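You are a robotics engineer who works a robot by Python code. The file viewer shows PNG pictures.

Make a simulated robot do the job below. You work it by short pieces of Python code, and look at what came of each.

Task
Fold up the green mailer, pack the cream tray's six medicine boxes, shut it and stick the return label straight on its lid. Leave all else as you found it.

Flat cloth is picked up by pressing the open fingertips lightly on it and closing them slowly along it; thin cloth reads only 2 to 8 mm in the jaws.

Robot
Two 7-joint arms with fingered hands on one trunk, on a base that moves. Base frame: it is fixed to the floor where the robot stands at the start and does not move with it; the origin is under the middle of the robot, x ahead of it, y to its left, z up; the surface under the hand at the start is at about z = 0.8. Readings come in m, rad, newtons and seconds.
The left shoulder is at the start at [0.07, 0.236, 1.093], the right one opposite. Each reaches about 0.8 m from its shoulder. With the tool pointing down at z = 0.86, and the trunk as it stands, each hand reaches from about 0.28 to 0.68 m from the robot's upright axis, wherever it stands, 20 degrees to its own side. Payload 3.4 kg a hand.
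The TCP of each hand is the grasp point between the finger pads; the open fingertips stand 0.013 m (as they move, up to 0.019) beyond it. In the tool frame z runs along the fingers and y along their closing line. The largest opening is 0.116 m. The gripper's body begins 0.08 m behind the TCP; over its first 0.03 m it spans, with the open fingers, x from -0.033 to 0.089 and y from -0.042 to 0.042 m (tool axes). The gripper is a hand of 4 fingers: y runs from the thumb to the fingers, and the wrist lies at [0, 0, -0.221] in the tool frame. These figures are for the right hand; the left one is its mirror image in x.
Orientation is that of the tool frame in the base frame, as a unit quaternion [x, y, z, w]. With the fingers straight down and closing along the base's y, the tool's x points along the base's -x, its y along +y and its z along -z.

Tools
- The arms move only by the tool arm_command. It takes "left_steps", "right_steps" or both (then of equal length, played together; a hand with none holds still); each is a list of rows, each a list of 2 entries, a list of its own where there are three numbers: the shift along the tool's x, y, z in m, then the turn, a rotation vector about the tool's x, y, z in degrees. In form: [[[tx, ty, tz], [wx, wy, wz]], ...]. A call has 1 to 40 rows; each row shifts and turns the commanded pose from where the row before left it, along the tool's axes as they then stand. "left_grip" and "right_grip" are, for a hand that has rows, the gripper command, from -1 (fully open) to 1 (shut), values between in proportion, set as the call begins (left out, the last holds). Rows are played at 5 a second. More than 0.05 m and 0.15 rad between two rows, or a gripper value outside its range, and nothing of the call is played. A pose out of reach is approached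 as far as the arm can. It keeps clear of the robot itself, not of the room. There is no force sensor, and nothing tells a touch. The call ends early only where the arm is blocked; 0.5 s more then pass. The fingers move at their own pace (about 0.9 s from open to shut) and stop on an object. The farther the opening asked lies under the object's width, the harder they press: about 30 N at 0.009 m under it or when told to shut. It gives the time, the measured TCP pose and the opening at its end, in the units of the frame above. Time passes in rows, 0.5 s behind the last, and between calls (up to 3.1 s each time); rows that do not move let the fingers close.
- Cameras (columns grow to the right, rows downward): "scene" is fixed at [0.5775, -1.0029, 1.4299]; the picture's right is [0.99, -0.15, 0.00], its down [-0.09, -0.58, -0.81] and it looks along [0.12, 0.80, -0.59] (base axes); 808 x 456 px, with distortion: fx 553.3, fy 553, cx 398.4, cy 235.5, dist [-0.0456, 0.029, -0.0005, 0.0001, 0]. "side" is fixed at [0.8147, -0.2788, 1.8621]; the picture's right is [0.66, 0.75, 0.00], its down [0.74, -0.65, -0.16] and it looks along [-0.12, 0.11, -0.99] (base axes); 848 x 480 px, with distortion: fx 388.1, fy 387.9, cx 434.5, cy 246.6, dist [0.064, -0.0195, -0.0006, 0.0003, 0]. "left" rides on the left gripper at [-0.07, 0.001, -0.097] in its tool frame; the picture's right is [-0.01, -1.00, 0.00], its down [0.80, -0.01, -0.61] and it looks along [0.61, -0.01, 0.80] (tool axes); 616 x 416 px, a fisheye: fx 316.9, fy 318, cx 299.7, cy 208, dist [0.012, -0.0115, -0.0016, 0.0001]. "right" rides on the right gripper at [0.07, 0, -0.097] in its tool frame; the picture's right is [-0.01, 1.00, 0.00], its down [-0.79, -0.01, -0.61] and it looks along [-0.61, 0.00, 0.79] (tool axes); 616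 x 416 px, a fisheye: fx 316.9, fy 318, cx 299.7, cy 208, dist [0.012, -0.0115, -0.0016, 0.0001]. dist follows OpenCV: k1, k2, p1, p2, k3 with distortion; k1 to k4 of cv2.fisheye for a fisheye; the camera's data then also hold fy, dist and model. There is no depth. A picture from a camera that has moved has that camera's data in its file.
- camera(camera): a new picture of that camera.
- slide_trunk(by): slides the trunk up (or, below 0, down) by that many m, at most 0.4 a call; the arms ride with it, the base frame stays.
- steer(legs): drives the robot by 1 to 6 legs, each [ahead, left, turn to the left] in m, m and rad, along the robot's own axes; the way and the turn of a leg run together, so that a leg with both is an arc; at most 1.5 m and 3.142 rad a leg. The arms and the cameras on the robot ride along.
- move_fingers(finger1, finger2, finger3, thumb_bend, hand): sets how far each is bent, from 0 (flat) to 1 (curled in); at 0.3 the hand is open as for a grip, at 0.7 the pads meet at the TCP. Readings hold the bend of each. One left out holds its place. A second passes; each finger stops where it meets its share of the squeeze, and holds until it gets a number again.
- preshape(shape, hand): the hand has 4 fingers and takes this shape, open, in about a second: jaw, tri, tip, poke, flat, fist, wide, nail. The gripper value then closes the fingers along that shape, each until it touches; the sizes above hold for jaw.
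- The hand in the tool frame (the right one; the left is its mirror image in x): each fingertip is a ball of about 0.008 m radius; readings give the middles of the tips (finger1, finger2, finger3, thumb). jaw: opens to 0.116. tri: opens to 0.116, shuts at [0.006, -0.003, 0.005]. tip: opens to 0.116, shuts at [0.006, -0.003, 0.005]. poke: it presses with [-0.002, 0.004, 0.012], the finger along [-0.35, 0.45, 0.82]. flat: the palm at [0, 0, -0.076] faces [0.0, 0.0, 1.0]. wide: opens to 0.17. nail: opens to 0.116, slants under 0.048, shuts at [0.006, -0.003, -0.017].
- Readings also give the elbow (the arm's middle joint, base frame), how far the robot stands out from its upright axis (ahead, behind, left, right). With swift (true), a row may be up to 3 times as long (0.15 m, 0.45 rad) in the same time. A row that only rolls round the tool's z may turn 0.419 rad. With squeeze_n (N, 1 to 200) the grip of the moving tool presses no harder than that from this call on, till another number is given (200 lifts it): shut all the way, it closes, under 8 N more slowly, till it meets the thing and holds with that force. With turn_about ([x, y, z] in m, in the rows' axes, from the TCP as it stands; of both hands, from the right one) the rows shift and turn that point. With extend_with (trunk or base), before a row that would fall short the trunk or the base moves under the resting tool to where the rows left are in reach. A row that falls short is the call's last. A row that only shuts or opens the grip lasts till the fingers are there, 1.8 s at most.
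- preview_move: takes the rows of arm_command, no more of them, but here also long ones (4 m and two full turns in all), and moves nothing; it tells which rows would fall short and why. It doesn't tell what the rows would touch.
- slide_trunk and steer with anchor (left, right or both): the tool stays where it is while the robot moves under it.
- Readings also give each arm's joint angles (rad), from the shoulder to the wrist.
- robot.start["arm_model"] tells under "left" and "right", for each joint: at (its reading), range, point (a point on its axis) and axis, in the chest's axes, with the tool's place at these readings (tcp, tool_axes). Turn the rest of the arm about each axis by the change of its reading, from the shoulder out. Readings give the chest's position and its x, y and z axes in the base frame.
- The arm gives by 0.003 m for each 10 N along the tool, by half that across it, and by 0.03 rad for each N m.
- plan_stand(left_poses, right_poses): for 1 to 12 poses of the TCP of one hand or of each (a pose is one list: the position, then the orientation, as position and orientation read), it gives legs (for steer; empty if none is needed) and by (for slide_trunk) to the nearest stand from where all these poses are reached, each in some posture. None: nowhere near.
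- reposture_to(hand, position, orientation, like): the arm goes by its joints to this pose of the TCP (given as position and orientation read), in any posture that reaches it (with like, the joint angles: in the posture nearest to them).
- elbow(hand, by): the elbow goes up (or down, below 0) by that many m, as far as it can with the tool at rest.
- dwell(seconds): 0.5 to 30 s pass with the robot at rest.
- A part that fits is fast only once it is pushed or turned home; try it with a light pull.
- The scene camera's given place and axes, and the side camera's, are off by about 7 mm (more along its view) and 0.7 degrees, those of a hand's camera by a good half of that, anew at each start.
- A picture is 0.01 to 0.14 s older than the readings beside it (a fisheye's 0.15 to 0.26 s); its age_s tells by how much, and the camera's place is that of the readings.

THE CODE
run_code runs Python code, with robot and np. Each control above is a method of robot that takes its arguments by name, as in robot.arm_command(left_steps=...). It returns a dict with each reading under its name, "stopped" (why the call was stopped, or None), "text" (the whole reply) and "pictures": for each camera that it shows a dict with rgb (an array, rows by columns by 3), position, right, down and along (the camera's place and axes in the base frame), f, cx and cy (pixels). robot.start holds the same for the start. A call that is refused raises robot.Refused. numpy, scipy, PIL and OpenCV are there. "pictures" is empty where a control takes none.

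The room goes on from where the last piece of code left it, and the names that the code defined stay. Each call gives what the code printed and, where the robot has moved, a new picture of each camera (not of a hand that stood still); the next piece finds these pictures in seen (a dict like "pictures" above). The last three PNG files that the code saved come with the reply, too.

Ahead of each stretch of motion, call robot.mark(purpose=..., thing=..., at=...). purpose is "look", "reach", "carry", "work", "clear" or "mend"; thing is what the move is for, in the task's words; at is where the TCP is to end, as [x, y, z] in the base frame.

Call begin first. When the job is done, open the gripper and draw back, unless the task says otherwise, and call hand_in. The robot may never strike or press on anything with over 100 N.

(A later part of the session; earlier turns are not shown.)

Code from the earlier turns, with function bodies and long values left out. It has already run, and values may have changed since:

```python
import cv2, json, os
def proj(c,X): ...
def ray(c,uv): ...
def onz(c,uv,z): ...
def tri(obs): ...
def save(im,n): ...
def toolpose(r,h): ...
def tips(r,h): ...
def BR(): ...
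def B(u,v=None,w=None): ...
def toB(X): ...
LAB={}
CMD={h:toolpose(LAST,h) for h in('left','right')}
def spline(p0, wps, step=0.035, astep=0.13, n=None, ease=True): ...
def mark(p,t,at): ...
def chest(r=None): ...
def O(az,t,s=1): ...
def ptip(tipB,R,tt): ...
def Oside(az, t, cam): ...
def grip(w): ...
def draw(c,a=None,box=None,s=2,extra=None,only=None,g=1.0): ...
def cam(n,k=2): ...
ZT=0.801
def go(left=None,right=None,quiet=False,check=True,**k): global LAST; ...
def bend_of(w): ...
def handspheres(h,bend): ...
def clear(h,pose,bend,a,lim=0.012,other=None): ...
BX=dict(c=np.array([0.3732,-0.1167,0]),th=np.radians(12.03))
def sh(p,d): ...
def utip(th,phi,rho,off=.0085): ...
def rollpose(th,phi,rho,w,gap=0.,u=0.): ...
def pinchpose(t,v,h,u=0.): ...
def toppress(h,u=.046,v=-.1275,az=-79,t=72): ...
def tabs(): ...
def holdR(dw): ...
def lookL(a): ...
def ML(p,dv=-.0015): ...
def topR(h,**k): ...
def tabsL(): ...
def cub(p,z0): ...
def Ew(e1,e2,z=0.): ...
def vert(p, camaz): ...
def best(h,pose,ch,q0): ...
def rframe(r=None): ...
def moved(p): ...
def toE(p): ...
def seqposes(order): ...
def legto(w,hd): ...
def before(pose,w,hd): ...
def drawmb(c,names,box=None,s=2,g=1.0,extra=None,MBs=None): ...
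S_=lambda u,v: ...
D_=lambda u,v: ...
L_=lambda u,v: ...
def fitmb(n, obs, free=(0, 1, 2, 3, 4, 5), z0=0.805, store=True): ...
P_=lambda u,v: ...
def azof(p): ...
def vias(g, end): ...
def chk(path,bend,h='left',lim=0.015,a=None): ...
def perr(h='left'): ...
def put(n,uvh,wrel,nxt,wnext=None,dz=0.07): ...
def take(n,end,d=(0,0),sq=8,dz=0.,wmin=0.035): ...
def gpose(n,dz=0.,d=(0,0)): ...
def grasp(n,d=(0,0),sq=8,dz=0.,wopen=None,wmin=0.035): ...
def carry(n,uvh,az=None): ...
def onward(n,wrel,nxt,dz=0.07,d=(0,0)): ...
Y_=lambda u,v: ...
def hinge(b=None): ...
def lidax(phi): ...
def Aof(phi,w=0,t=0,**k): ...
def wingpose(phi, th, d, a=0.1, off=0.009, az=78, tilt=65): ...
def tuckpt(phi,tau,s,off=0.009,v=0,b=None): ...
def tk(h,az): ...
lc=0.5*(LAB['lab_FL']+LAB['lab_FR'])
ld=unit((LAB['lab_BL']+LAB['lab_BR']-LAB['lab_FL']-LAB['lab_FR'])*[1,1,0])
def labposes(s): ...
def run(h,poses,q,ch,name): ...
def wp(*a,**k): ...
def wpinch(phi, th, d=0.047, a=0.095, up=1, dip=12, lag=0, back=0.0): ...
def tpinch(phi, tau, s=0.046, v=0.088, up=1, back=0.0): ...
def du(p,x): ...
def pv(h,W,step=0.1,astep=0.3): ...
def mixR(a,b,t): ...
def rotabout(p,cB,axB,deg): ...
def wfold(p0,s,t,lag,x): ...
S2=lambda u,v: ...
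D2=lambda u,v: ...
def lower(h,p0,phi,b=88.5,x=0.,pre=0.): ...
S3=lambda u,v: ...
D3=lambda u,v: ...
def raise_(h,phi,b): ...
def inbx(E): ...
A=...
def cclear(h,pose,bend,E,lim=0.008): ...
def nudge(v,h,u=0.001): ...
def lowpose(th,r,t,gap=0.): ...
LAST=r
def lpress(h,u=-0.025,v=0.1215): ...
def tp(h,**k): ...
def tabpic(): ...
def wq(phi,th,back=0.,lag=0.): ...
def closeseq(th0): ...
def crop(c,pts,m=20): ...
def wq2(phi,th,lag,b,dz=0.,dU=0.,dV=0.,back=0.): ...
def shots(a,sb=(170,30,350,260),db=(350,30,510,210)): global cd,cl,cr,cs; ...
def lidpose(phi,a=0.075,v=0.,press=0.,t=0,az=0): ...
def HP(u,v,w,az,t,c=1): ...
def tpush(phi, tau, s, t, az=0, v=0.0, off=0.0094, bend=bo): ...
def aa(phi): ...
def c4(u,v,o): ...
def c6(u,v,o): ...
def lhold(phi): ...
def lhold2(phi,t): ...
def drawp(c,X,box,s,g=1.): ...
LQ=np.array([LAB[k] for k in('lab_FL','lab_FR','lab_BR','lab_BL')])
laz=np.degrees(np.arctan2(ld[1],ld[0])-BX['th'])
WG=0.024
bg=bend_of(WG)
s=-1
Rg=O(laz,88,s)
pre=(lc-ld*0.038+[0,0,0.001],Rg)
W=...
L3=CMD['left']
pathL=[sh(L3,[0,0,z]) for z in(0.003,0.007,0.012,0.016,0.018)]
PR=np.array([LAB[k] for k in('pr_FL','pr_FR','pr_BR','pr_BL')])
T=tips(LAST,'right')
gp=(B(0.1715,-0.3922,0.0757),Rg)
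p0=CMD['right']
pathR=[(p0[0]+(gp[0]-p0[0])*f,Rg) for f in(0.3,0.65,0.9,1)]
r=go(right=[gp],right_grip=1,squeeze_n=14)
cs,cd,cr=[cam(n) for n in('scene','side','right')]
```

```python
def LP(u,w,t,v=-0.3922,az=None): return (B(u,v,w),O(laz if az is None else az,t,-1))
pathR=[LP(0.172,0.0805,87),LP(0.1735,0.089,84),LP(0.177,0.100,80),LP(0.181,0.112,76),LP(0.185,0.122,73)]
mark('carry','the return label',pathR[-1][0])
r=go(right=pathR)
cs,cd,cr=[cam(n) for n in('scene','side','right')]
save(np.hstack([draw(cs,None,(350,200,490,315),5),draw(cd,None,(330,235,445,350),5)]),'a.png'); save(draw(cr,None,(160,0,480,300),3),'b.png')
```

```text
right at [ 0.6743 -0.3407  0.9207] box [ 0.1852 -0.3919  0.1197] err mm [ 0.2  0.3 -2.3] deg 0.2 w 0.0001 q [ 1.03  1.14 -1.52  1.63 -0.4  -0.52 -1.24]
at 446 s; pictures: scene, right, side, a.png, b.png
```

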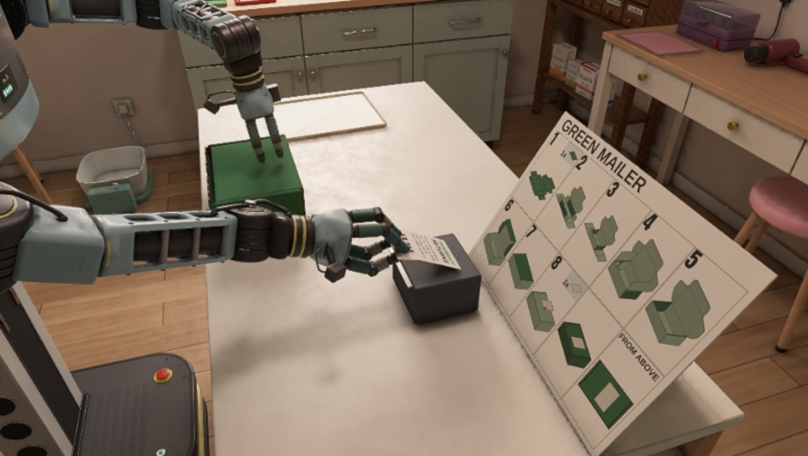

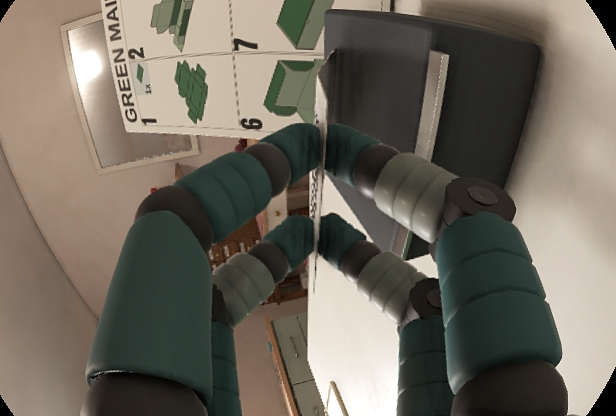

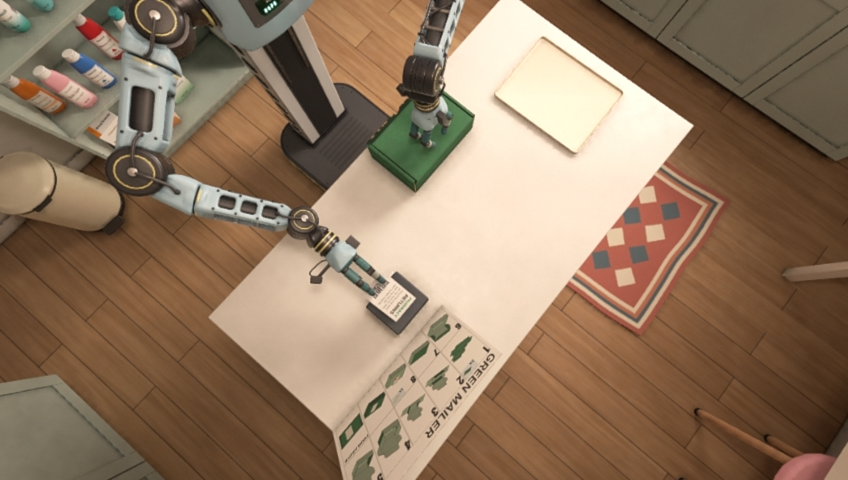

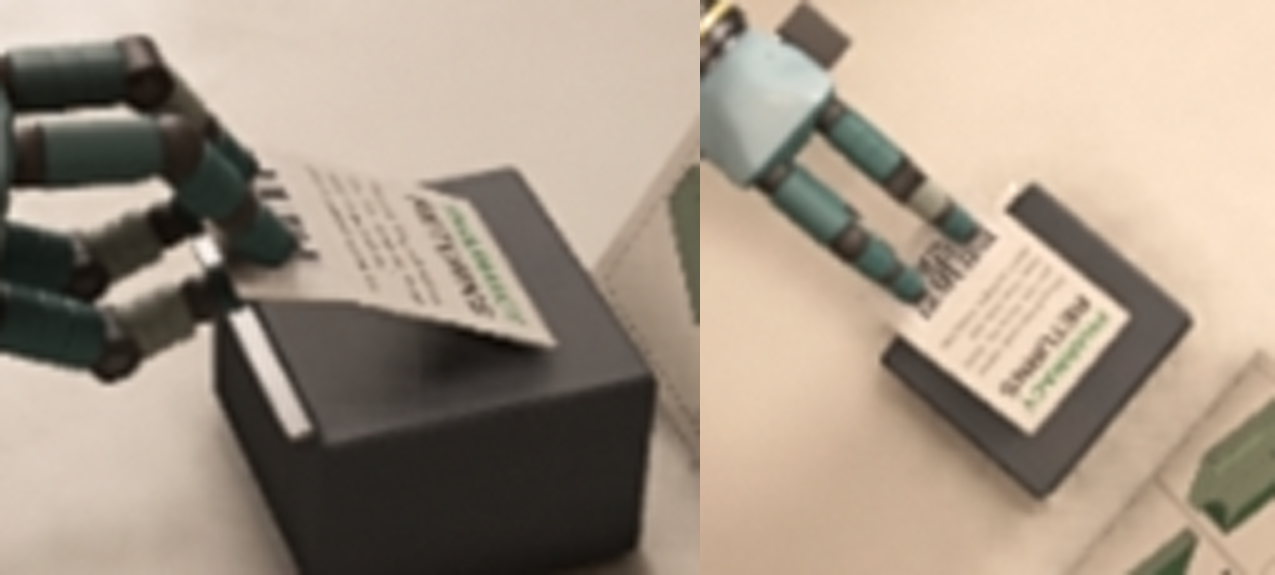

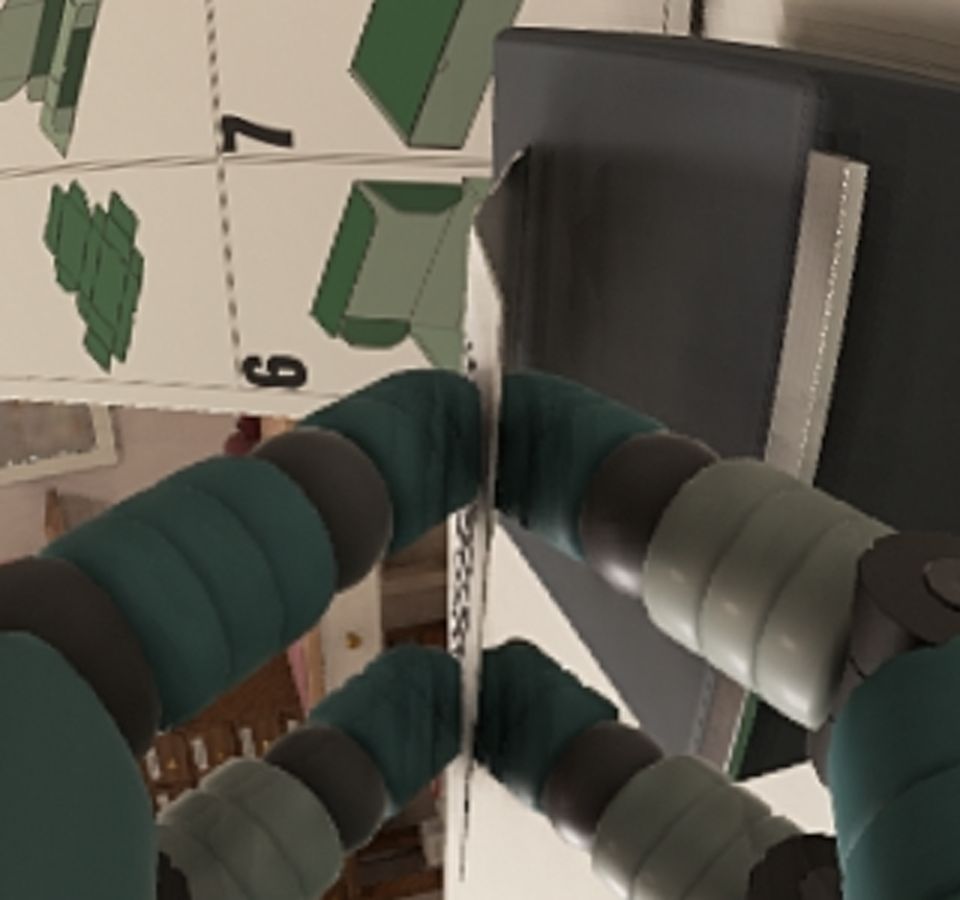

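```python
def c5(u,v,o): return np.array([o[0]+(u+.5)/5-.5,o[1]+(v+.5)/5-.5])
def c3(u,v,o): return np.array([o[0]+(u+.5)/3-.5,o[1]+(v+.5)/3-.5])
pr_,Rr=toolpose(LAST,'right')
for nm,ob in dict(BR=[(cs,c5(555,347,(350,200))),(cd,c5(330,437,(330,235))),(cr,c3(527,150,(160,0)))],BL=[(cs,c5(432,185,(350,200))),(cd,c5(431,315,(330,235)))]).items():
    X,e=tri([(c,np.array([u])) for c,u in ob]); print(nm,np.round(toB(X),4),'tool',np.round((X-pr_)@Rr,4),e)
save(draw(cs,None,(385,220,475,280),14),'a.png'); save(draw(cd,None,(355,265,425,330),14),'b.png'); save(draw(cr,None,(280,30,360,130),10,g=.7),'c.png')
```

```text
BR [ 0.28  -0.429  0.075] tool [0.0362 0.0146 0.1041] [array([[0.3, 0.3]]), array([[ 0.4, -0.9]]), array([[-1. , -2.9]])]
BL [ 0.2753 -0.35    0.083 ] tool [-0.0428  0.0088  0.0965] [array([[3.8, 0.4]]), array([[-1.1, -2.3]])]
at 446 s; pictures: a.png, b.png, c.png
```

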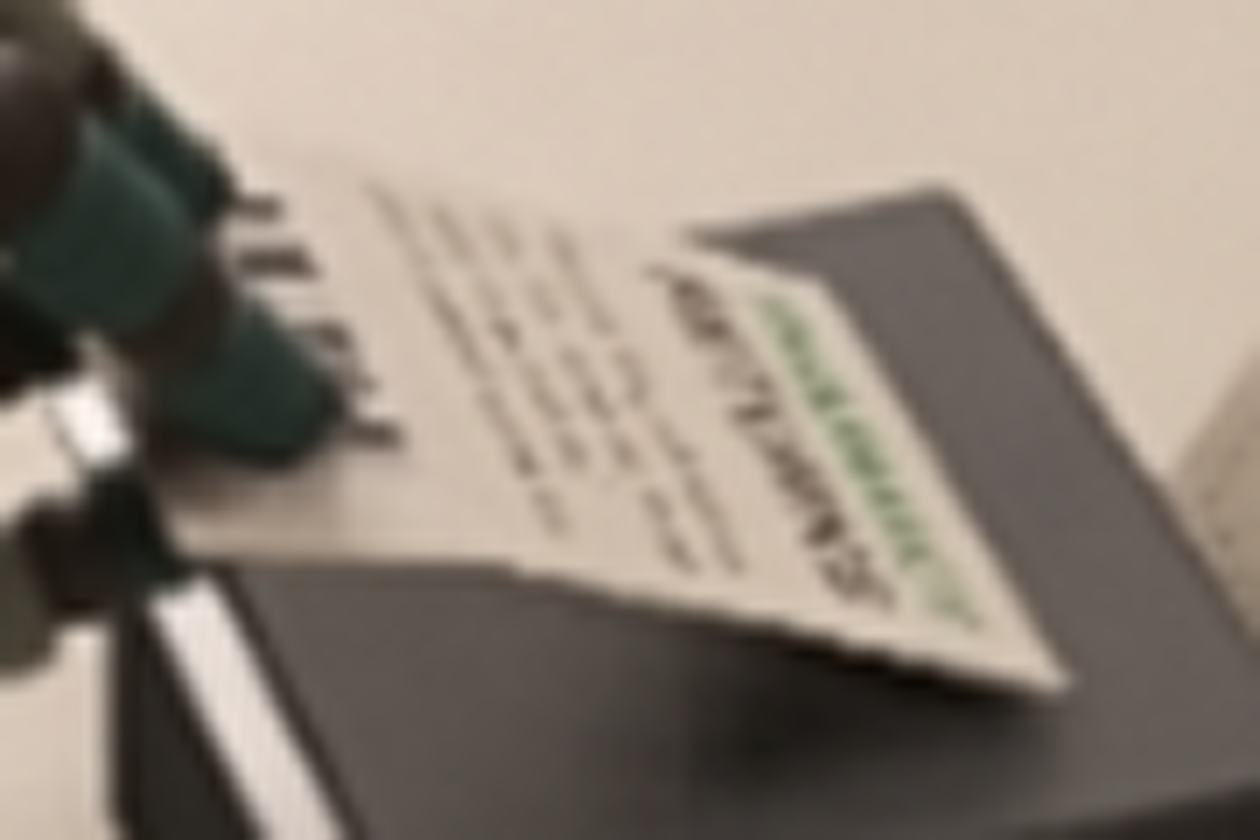

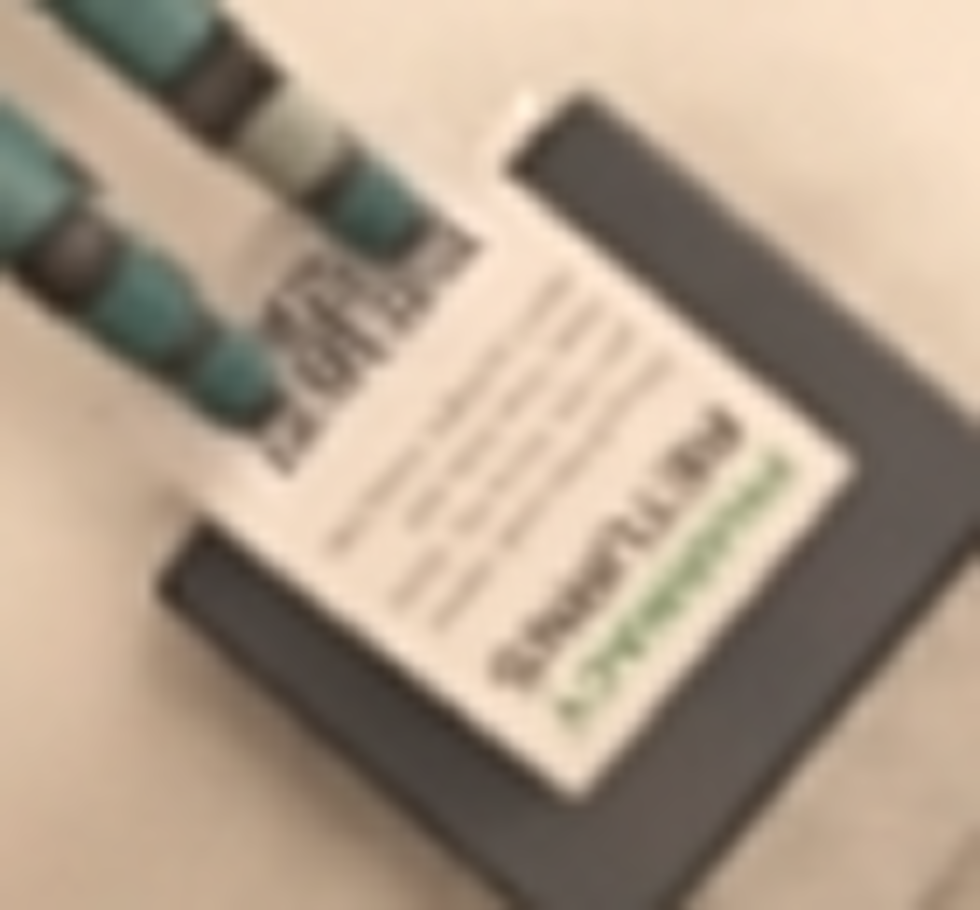

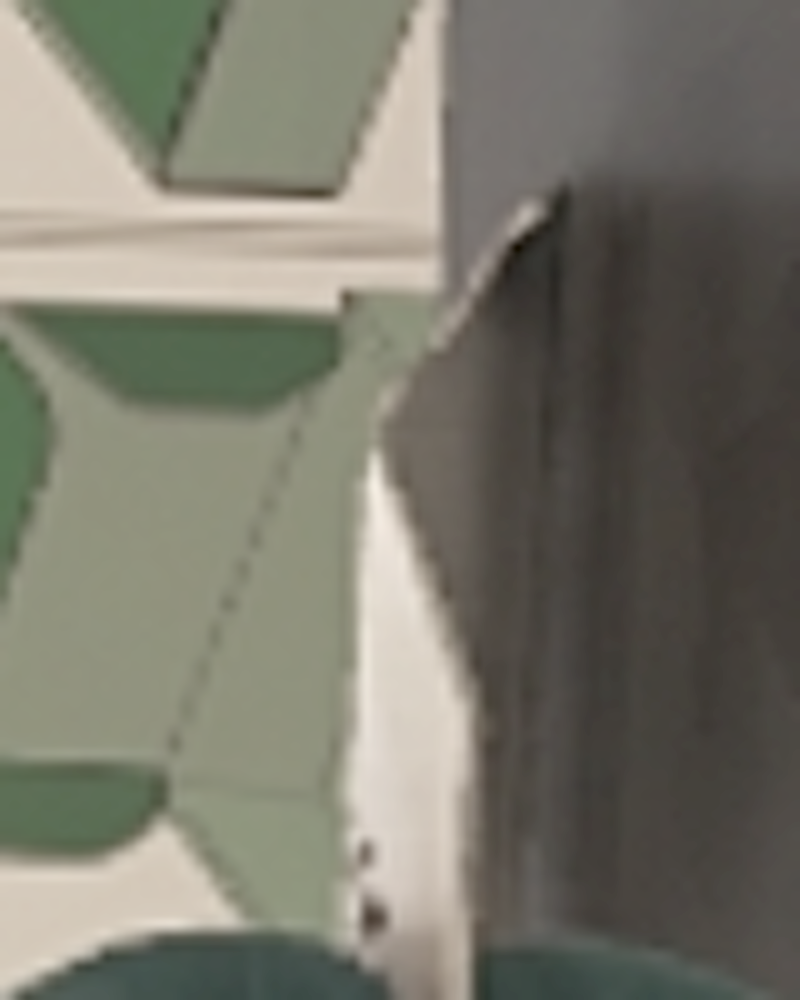

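```python
H=cv2.getPerspectiveTransform(np.float32([[650,850],[541,970],[693,1195],[818,1070]]),np.float32([[0.083,0.1245],[-0.083,0.1245],[-0.083,-0.1245],[0.083,-0.1245]]))
q=cv2.perspectiveTransform(np.float32([[[702,961],[622,1046],[669,1111],[749,1026]]]),H)[0]; print(np.round(q,4),q.mean(0))
cs,cd,cl=cam('scene',4),cam('side',4),cam('left',3)
a=Aof(-0.5,91,92)
save(np.hstack([draw(cd,None,(360,85,485,200),6,g=.8),draw(cd,a,(360,85,485,200),6,g=.8,only=('lid','oR','oL','B','F'))]),'a.png')
save(np.vstack([draw(cl,None,(0,0,616,260),2,g=.7),draw(cl,a,(0,0,616,260),2,g=.7,only=('lid','oR','oL','iL','iR'))]),'b.png')
```

```text
[[ 0.0576  0.0146]
 [-0.0575  0.0144]
 [-0.0556 -0.0582]
 [ 0.0563 -0.0565]] [ 0.00019472 -0.02142131]
at 446 s; pictures: a.png, b.png
```

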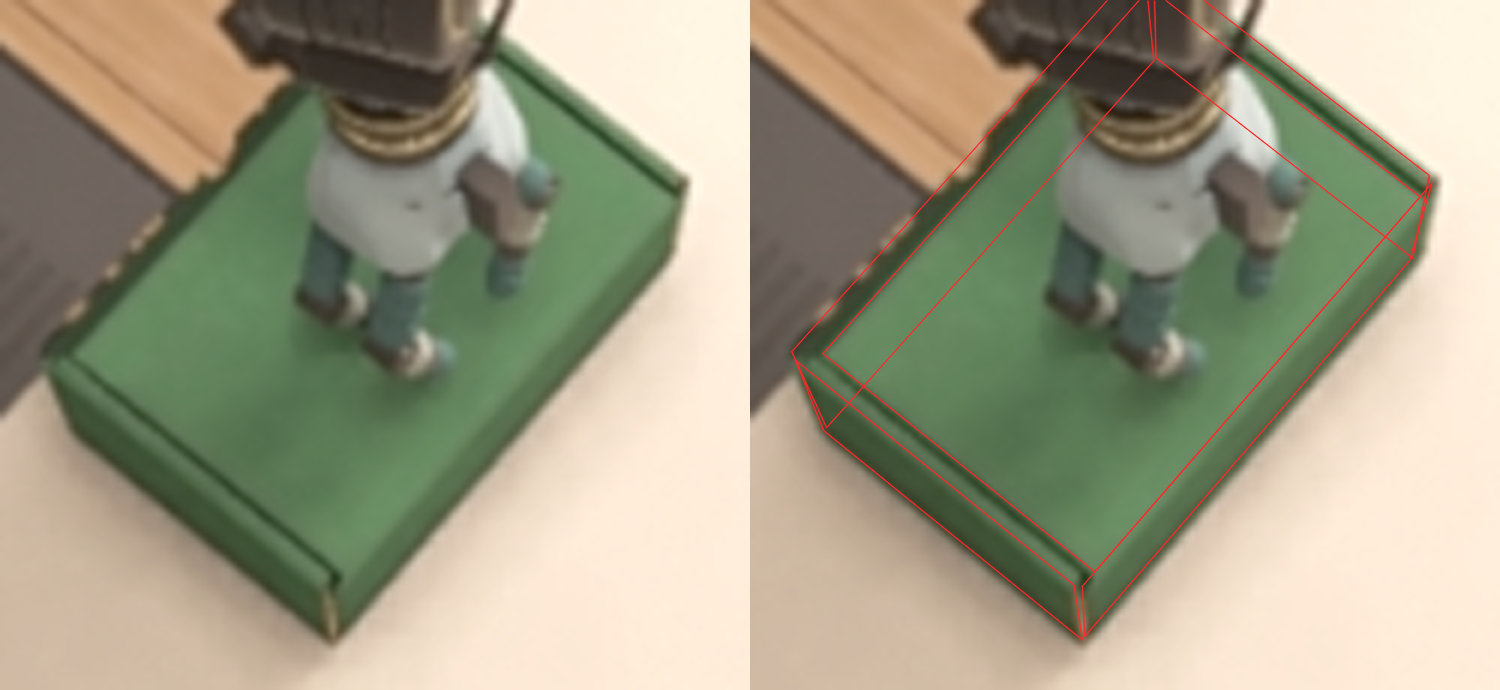

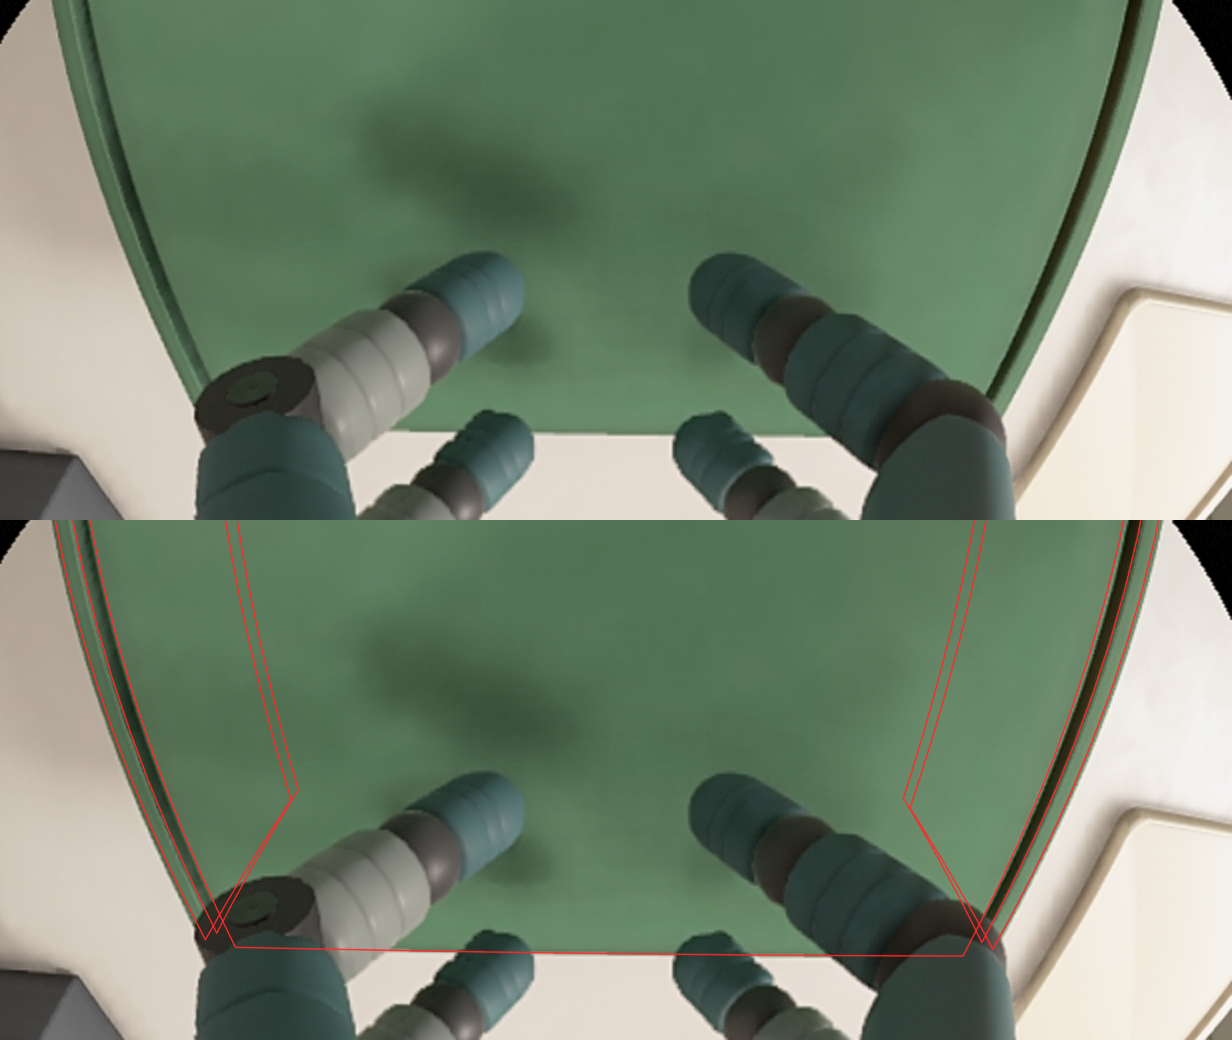

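```python
BX['c']=BX['c']+BR()@np.array([0.0007,0,0])
WP=0.08; bp=bend_of(WP)
VL=-0.020
W=[LP(0.180,0.150,76,-0.388),LP(0.135,0.178,78,-0.335),LP(0.055,0.182,76,-0.22),LP(-0.005,0.178,70,-0.11),LP(-0.024,0.167,63,-0.04),LP(-0.025,0.162,62,VL)]
pathR=spline(CMD['right'],W,step=0.032)
hov=HP(0.069,0.078,0.125,0,5)
pl=spline(CMD['left'],[HP(0.052,0.03,0.122,0,6),hov],n=7)
def labshape(p,y=0.016,z=0.103):
    return np.array([p[0]+p[1]@np.array(x) for x in([.0385,0,-.009],[.0385,-0.002,.029],[.0385,y,z],[-.0385,y,z],[-.0385,-0.002,.029],[-.0385,0,-.009])])
for p in pathR: print(np.round(toB(p[0]),3),'far',np.round(toB(labshape(p)[2:4].mean(0)),3),clear('right',p,0.7,A,0.02,other=('left',hov,bp)))
q=run('right',[CMD['right']]+W,np.array(LAST['right_joint angles']),chest(),'carry')
mark('carry','the return label',pathR[-1][0])
r=go(left=pl,right=pathR,left_grip=grip(WP))
cs,cd,cl,cr=[cam(n,3) for n in('scene','side','left','right')]
LS=labshape(toolpose(r,'right'),0.0135,0.104)
save(np.hstack([draw(cs,None,(170,90,320,240),5,g=.8),drawp(cs,[LS],(170,90,320,240),5,g=.8)]),'a.png')
save(np.hstack([draw(cd,None,(360,85,485,200),6,g=.8),drawp(cd,[LS],(360,85,485,200),6,g=.8)]),'b.png')
save(np.hstack([drawp(cl,[LS],(0,0,616,416),1),drawp(cr,[LS],(0,0,616,416),1)]),'c.png')
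```

```text
[ 0.182 -0.39   0.141] far [ 0.278 -0.391  0.099] 
[ 0.172 -0.379  0.161] far [ 0.268 -0.38   0.122] 
[ 0.151 -0.354  0.174] far [ 0.248 -0.355  0.136] 
[ 0.13  -0.328  0.178] far [ 0.227 -0.33   0.141] 
[ 0.111 -0.304  0.18 ] far [ 0.208 -0.305  0.142] 
[ 0.093 -0.278  0.181] far [ 0.19  -0.279  0.142] 
[ 0.075 -0.251  0.182] far [ 0.171 -0.252  0.142] 
[ 0.058 -0.224  0.182] far [ 0.154 -0.225  0.142] 
[ 0.041 -0.197  0.182] far [ 0.136 -0.199  0.139] 
[ 0.024 -0.17   0.181] far [ 0.118 -0.171  0.136] 
[ 0.009 -0.142  0.18 ] far [ 0.102 -0.143  0.132] 
[-0.004 -0.114  0.178] far [ 0.088 -0.115  0.128] 
[-0.014 -0.084  0.175] far [ 0.075 -0.085  0.121] 
[-0.022 -0.054  0.17 ] far [ 0.064 -0.055  0.111] 
[-0.025 -0.031  0.165] far [ 0.059 -0.032  0.103] 
[-0.025 -0.02   0.162] far [ 0.058 -0.021  0.1  ] 
    carry right err 0 min margin j4 0.15 q4 1.62-2.36 [ 0.59  0.25 -1.31  2.14 -0.42 -1.76 -1.93] elbowE [ 0.19 -0.35] 0.97
left at [0.4879 0.1051 0.9249] box [0.0704 0.0777 0.1239] err mm [ 1.4 -0.3 -1.1] deg 0.2 w 0.08 q [ 1.42  0.51 -1.5   1.49  1.36 -1.51 -0.58]
right at [ 0.4105 -0.005   0.9621] box [-0.0233 -0.0189  0.1611] err mm [ 1.7  1.1 -0.9] deg 0.3 w 0.0001 q [ 0.95  0.29 -1.57  2.14 -0.14 -1.86 -1.61]
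at 450 s; pictures: scene, right, left, side, a.png, b.png, c.png
```

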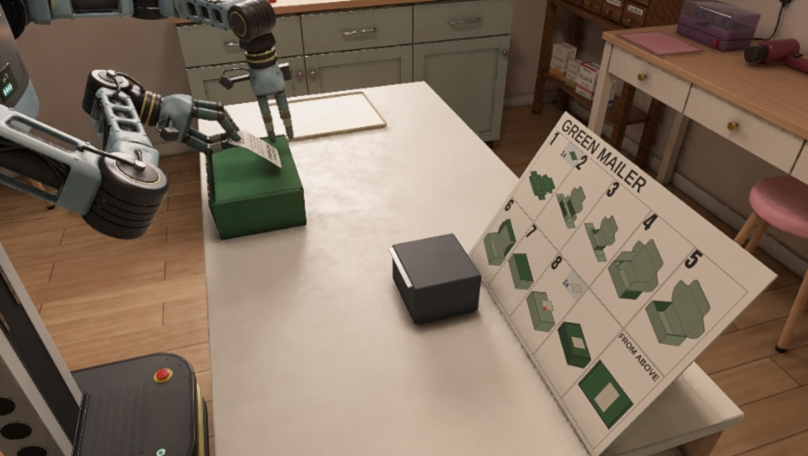

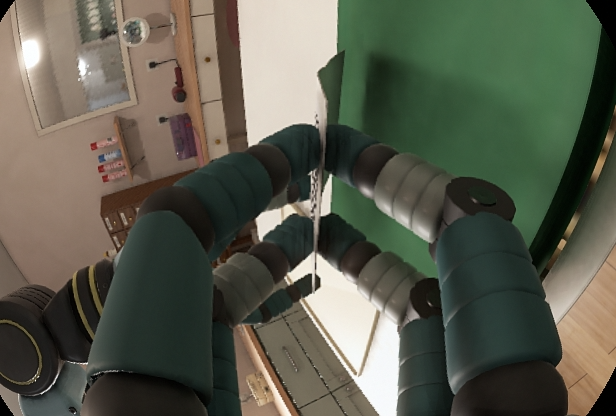

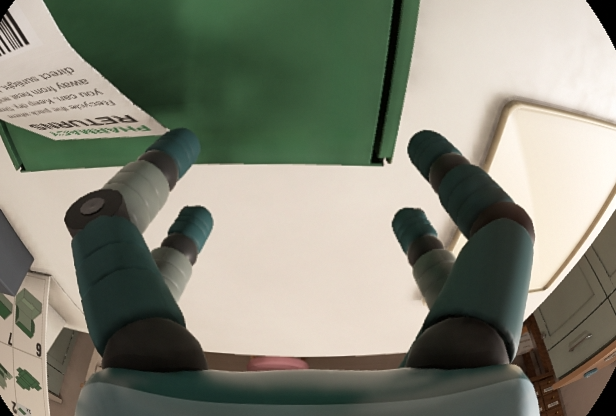

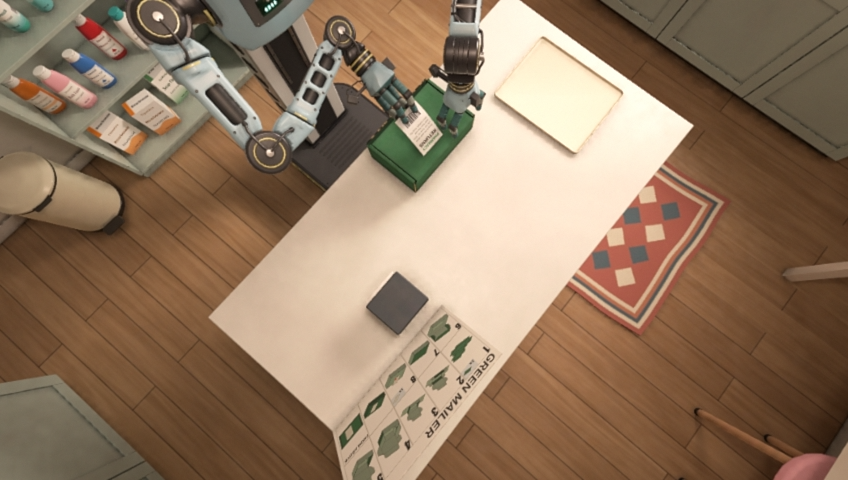

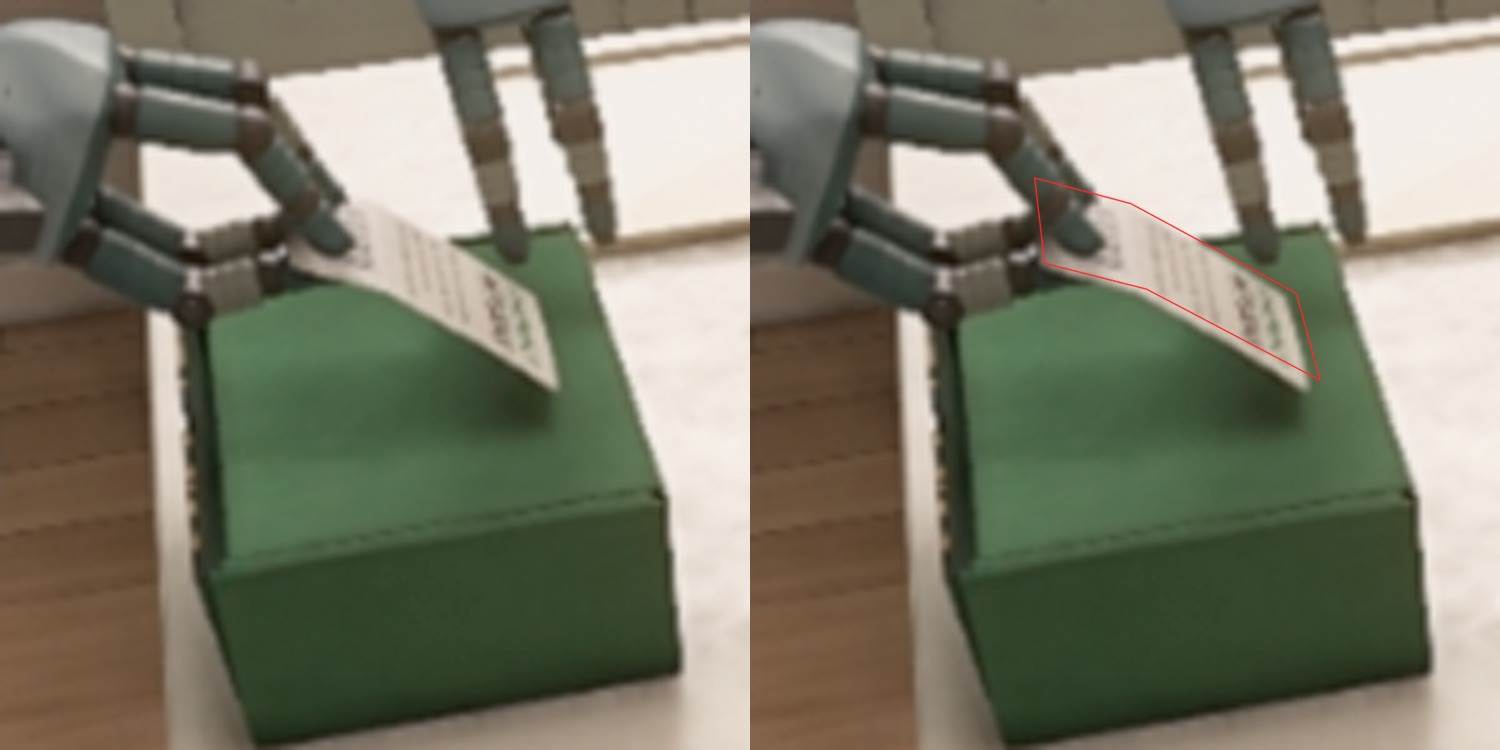

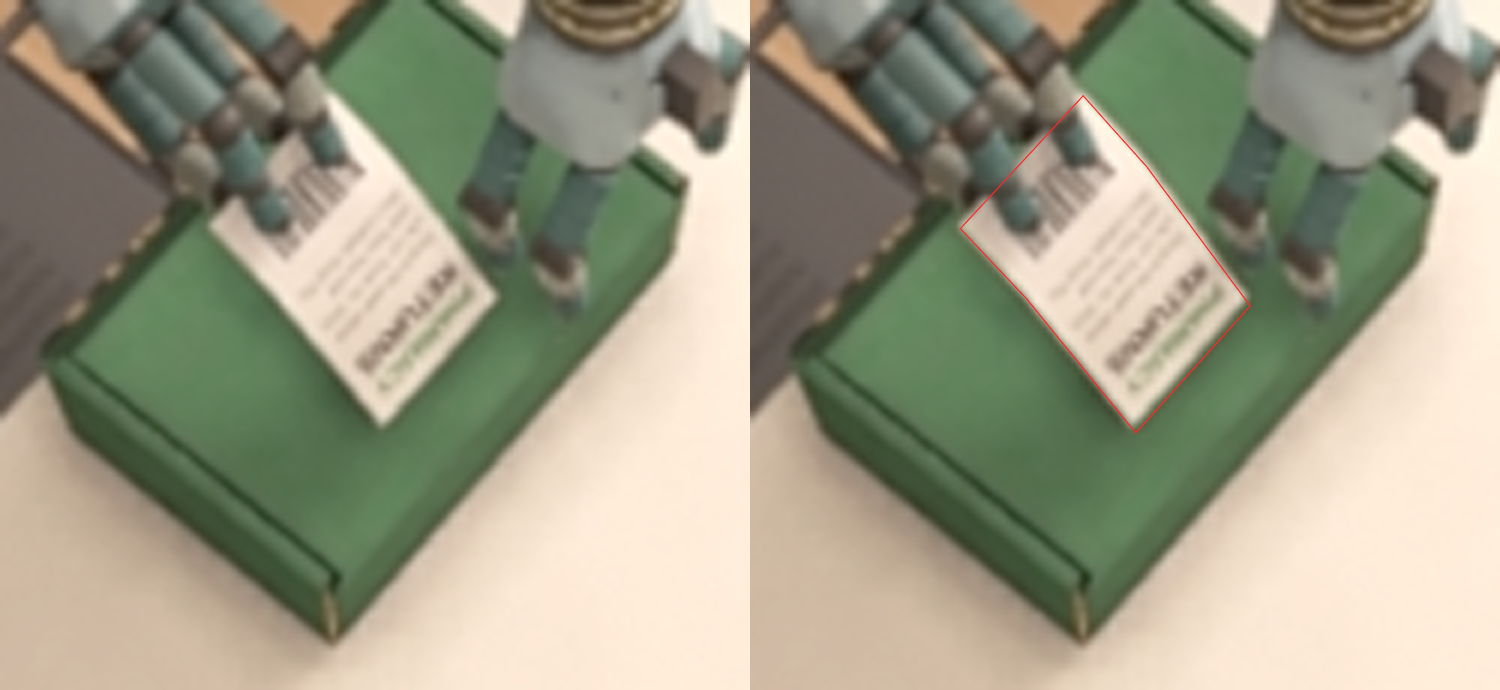

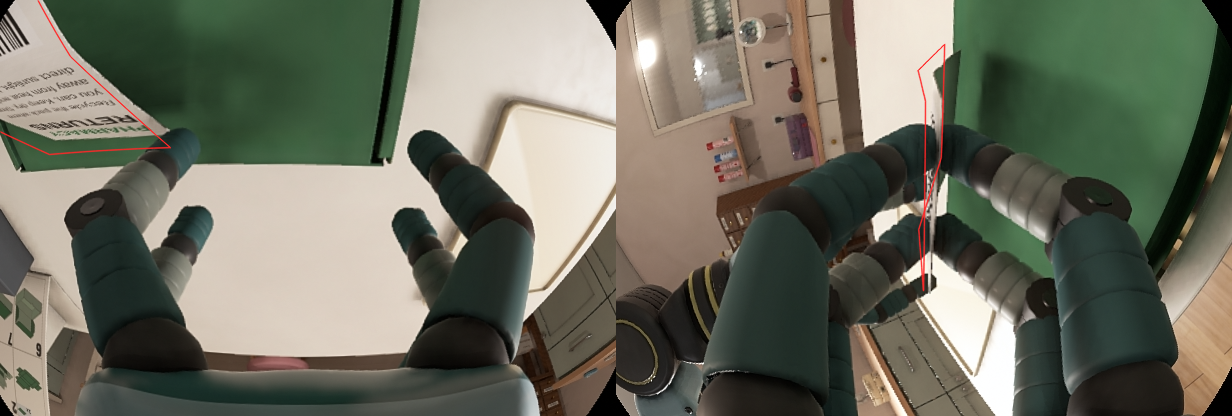

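```python
pr_,Rr=toolpose(LAST,'right'); XX={}
for nm,ob in dict(BR=[(cs,c5(559,392,(170,90))),(cd,c6(382,429,(360,85))),(cl,(56,141)),(cr,(345,50))],BL=[(cs,c5(537,298,(170,90))),(cd,c6(500,296,(360,85))),(cl,(172,129))],FR=[(cd,c6(209,224,(360,85))),(cs,c5(291,262,(170,90)))]).items():
    X,e=tri([(c,np.array([u],float)) for c,u in ob]); XX[nm]=toB(X); print(nm,np.round(toB(X),4),'tool',np.round((X-pr_)@Rr,4),np.round(np.ravel(e),1))
d=XX['BL']-XX['BR']; print('far edge yaw',np.degrees(np.arctan2(-d[0],d[1])),np.linalg.norm(d))
# same-camera comparison: far edge against the hinge line
zf=ZT+0.096
for c,a_,b_,h1,h2 in((cl,(56,141),(172,129),(30,169.5),(368,164.5)),(cd,c6(382,429,(360,85)),c6(500,296,(360,85)),c6(342,578,(360,85)),c6(676,198,(360,85)))):
    P=toB(onz(c,np.array([a_,b_],float),zf)); Q=toB(onz(c,np.array([h1,h2],float),ZT+0.083))
    print(np.round(P,4),np.round(Q,4),np.degrees(np.arctan2(-(P[1]-P[0])[0],(P[1]-P[0])[1])),np.degrees(np.arctan2(-(Q[1]-Q[0])[0],(Q[1]-Q[0])[1])))
save(draw(cl,None,(0,0,240,200),5,g=.8),'a.png')
print(np.round(Rr.T@BR(),4))
```

```text
BR [ 0.0569 -0.0559  0.0932] tool [0.0355 0.022  0.1033] [ 0.1  0.5  0.  -0.3  0.6 -1.6 -2.6 -0.7]
BL [0.0579 0.0211 0.0968] tool [-0.0414  0.0188  0.1013] [-0.6  0.1 -0.8  0.2  4.   5. ]
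FR [-0.0331 -0.0563  0.1656] tool [ 0.0375  0.0005 -0.0102] [ 0.   0.1 -0.1 -0. ]
far edge yaw -0.7024324055842001 0.07702472438191477
[[ 0.0564 -0.0538  0.096 ]
 [ 0.0556  0.0192  0.096 ]] [[ 0.0824 -0.1059  0.083 ]
 [ 0.0838  0.1128  0.083 ]] 0.6117714551717457 -0.3580232641304848
[[ 0.0582 -0.0573  0.096 ]
 [ 0.0588  0.0231  0.096 ]] [[ 0.085  -0.1174  0.083 ]
 [ 0.0866  0.1144  0.083 ]] -0.48299570345725246 -0.403661924182849
[[-0.0157 -0.9999  0.0027]
 [-0.4701  0.005  -0.8826]
 [ 0.8825 -0.0151 -0.4701]]
at 450 s; pictures: a.png
```

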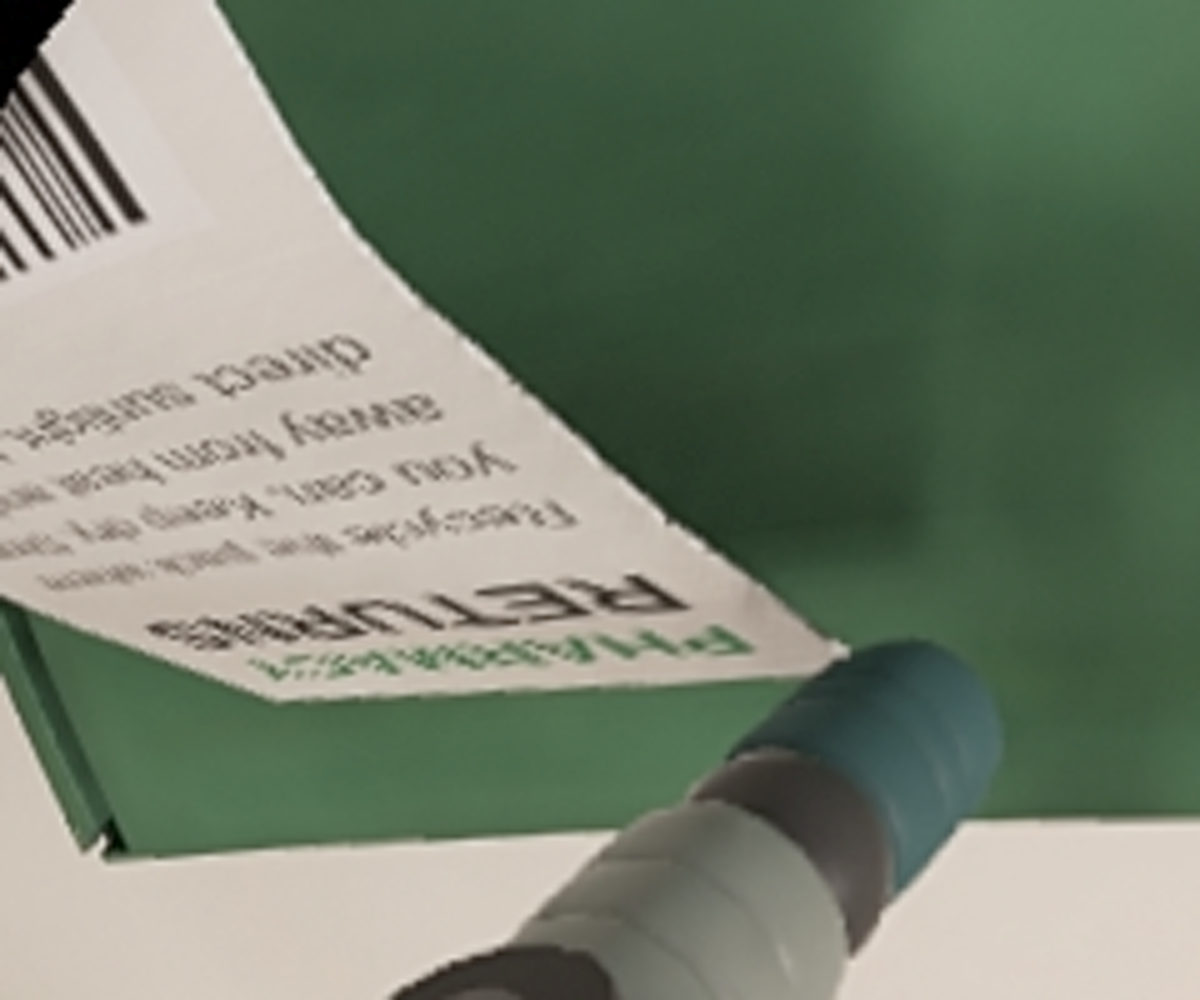

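```python
from scipy.optimize import fsolve, brentq
l_=0.0388; l1=l_-0.0148; WLID=0.0825
def shape(a1,k,h=None):
    # angles below horizontal; returns a2,a3,dx,dz from the pinch to the far edge
    def f(x):
        a2,a3,R=x
        e=[k*(a3-a2)-(0.5-R)*l_*np.cos(a3), k*(a2-a1)-((1.5-R)*l_*np.cos(a2)+(0.5-R)*l_*np.cos(a3))]
        e.append(R if h is None else l1*np.sin(a1)+l_*(np.sin(a2)+np.sin(a3))-h); return e
    a2,a3,R=fsolve(f,[a1,a1,0.]); return a2,a3,l1*np.cos(a1)+l_*(np.cos(a2)+np.cos(a3)),l1*np.sin(a1)+l_*(np.sin(a2)+np.sin(a3)),R
pin=toB(tips(LAST,'right')).mean(0); print('pinch',pin,'to far',0.0575-pin[0],pin[2]-0.095)
for k in(0.15,0.18,0.21):
    s_=shape(np.radians(26),k); print(k,np.degrees(s_[:2]).round(1),np.round(s_[2:],4))
K=0.18
def lay(h,td,ufar=0.0612):
    s_=shape(np.radians(td-2),K,h); R=O(laz+0.3,90-td,-1)
    return ptip([ufar-s_[2],VL-0.0022,WLID+h],R,[0,0,0.005]),np.degrees(s_[:2]).round(0),round(s_[4],2)
S,N=handspheres('left',bp); TPl=[S[i,:3] for i,n in enumerate(N) if n in('f1.tip','f4.tip')]; print(TPl,[np.round(toB(hov[0]+hov[1]@t),4) for t in TPl])
TP=min(TPl,key=lambda t:toB(hov[0]+hov[1]@t)[1])
def pinpose(h,u=0.046,v=VL+0.010): return ptip([u,v,WLID+0.008+h],Oside(0,5,1),TP)
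LY=[]
for h,td in((0.0635,29),(0.057,32),(0.05,35),(0.043,38.5),(0.037,42),(0.033,45)):
    p,an,R=lay(h,td); LY.append(p); print(h,td,np.round(toB(p[0]),4),an,R,clear('right',p,0.7,A,0.015,other=('left',pinpose(0),bp)))
print('open:',clear('right',LY[-1],bend_of(0.014),A,0.015,other=('left',pinpose(0),bp)))
ret=[sh(LY[-1],d) for d in([-0.012,0,0.003],[-0.035,0,0.01],[-0.06,-0.01,0.025])]
for p in ret: print(np.round(toB(p[0]),3),clear('right',p,bend_of(0.014),A,0.015))
run('right',[CMD['right']]+LY+ret,np.array(LAST['right_joint angles']),chest(),'lay'); pv('right',LY+ret); print(np.round(toB(CMD['right'][0]),4))
```

```text
pinch [-0.01995387 -0.01892049  0.15858552] to far 0.07745386964577128 0.06358551642314028
0.15 [46.1 50.8] [0.073  0.0685 0.    ]
0.18 [43.6 47.7] [0.0758 0.066  0.    ]
0.21 [41.6 45.3] [0.0779 0.0639 0.    ]
[array([-0.019     ,  0.04881167,  0.00452255]), array([-0.019     , -0.04881167,  0.00452255])] [array([0.0505, 0.0292, 0.1188]), array([0.0505, 0.1268, 0.1188])]
0.0635 29 [-0.0216 -0.0222  0.1484] [41. 44.] 0.22 HAND f3.1~cam 16
0.057 32 [-0.027  -0.0222  0.1421] [36. 35.] 0.68 HAND f3.1~cam 17
0.05 35 [-0.0311 -0.0222  0.1354] [32. 25.] 1.05 HAND f3.1~cam 18
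0.043 38.5 [-0.0337 -0.0222  0.1286] [27. 17.] 1.39 HAND f3.1~cam 19
0.037 42 [-0.0348 -0.0222  0.1228] [23.  9.] 1.68 HAND f3.0~cam 19
0.033 45 [-0.0348 -0.0222  0.119 ] [21.  4.] 1.9 HAND f3.0~cam 19
open: HAND f3.0~cam 18
[-0.047 -0.022  0.122] 
[-0.07  -0.022  0.129] 
[-0.095 -0.032  0.144] 
    lay right err 0 min margin j6 0.17 q4 2.10-2.30 [ 0.11  0.05 -1.06  2.3  -0.58 -1.84 -2.35] elbowE [ 0.08 -0.3 ] 0.92
right 6 every row is in reach
right 
[-0.025 -0.02   0.162]
at 450 s; pictures: scene, side
```

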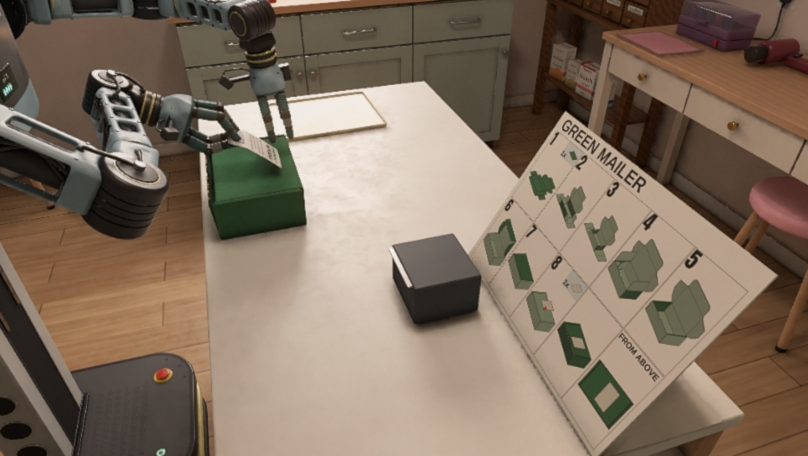

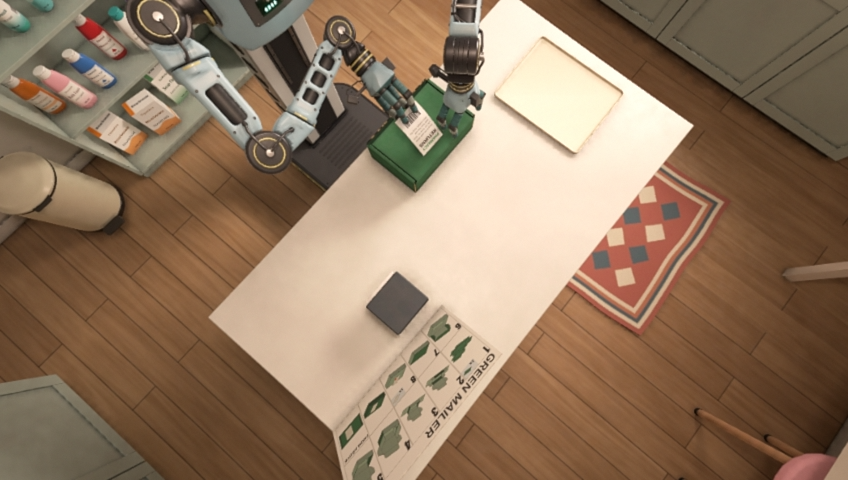

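```python
K=0.21
LY=[lay(h,td,0.0602)[0] for h,td in((0.0635,29),(0.057,32),(0.05,35),(0.043,38.5),(0.037,42),(0.0325,45))]
first=(0.45*CMD['right'][0]+0.55*LY[0][0]+BR()@np.array([0.001,-0.0008,0]),mixR(CMD['right'][1],LY[0][1],0.6))
pathR=[first]+LY
pe=pinpose(0.011); h0=CMD['left']
pathL=[h0,h0,h0]+[(h0[0]+(pe[0]-h0[0])*np.array([f,f,g]),pe[1]) for f,g in((0.2,0.05),(0.55,0.3),(0.88,0.7),(1,1))]
for p,l in zip(pathR,pathL): print(np.round(toB(p[0]),4),np.round(toB(l[0]+l[1]@TP),4),clear('right',p,0.7,A,0.012,other=('left',l,bp)))
mark('carry','the return label',pathR[-1][0])
r=go(left=pathL,right=pathR)
def lshots():
    global cs,cd,cl,cr
    cs,cd,cl,cr=[cam(n,3) for n in('scene','side','left','right')]
    TG=B(np.array([[-0.055,VL-.0385,WLID],[0.061,VL-.0385,WLID],[0.061,VL+.0385,WLID],[-0.055,VL+.0385,WLID]]))
    save(np.hstack([draw(cs,None,(180,100,320,240),5,g=.8),drawp(cs,[TG],(180,100,320,240),5,g=.8)]),'a.png')
    save(np.hstack([draw(cd,None,(360,85,485,200),6,g=.8),drawp(cd,[TG],(360,85,485,200),6,g=.8)]),'b.png')
    save(np.hstack([drawp(cl,[TG],(0,0,400,260),2,g=.8),draw(cr,None,(200,0,500,260),2,g=.8)]),'c.png')
lshots()
```

```text
[-0.0227 -0.022   0.1545] [0.0505 0.0292 0.1188] 
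[-0.0226 -0.0222  0.1484] [0.0505 0.0292 0.1188] 
[-0.028  -0.0222  0.1421] [0.0505 0.0292 0.1188] 
[-0.0322 -0.0222  0.1354] [0.0496 0.0214 0.118 ] 
[-0.0348 -0.0222  0.1286] [0.048  0.0076 0.1136] 
[-0.0359 -0.0222  0.1228] [ 0.0465 -0.0053  0.1067] HAND f3.0~cam 30
[-0.0359 -0.0222  0.1185] [ 0.046  -0.01    0.1015] HAND f3.0~cam 25
left at [0.4887 0.0655 0.9083] box [0.065  0.0384 0.1073] err mm [ 0.4 -0.4 -0.4] deg 0.2 w 0.0801 q [ 1.39  0.4  -1.51  1.43  1.33 -1.49 -0.52]
right at [ 0.3993 -0.0093  0.9189] box [-0.0351 -0.0214  0.1179] err mm [ 0.9  0.8 -0.6] deg 0.1 w 0.0001 q [ 0.88  0.3  -1.44  2.1   0.14 -1.81 -1.66]
at 452 s; pictures: scene, right, left, side, a.png, b.png, c.png
```

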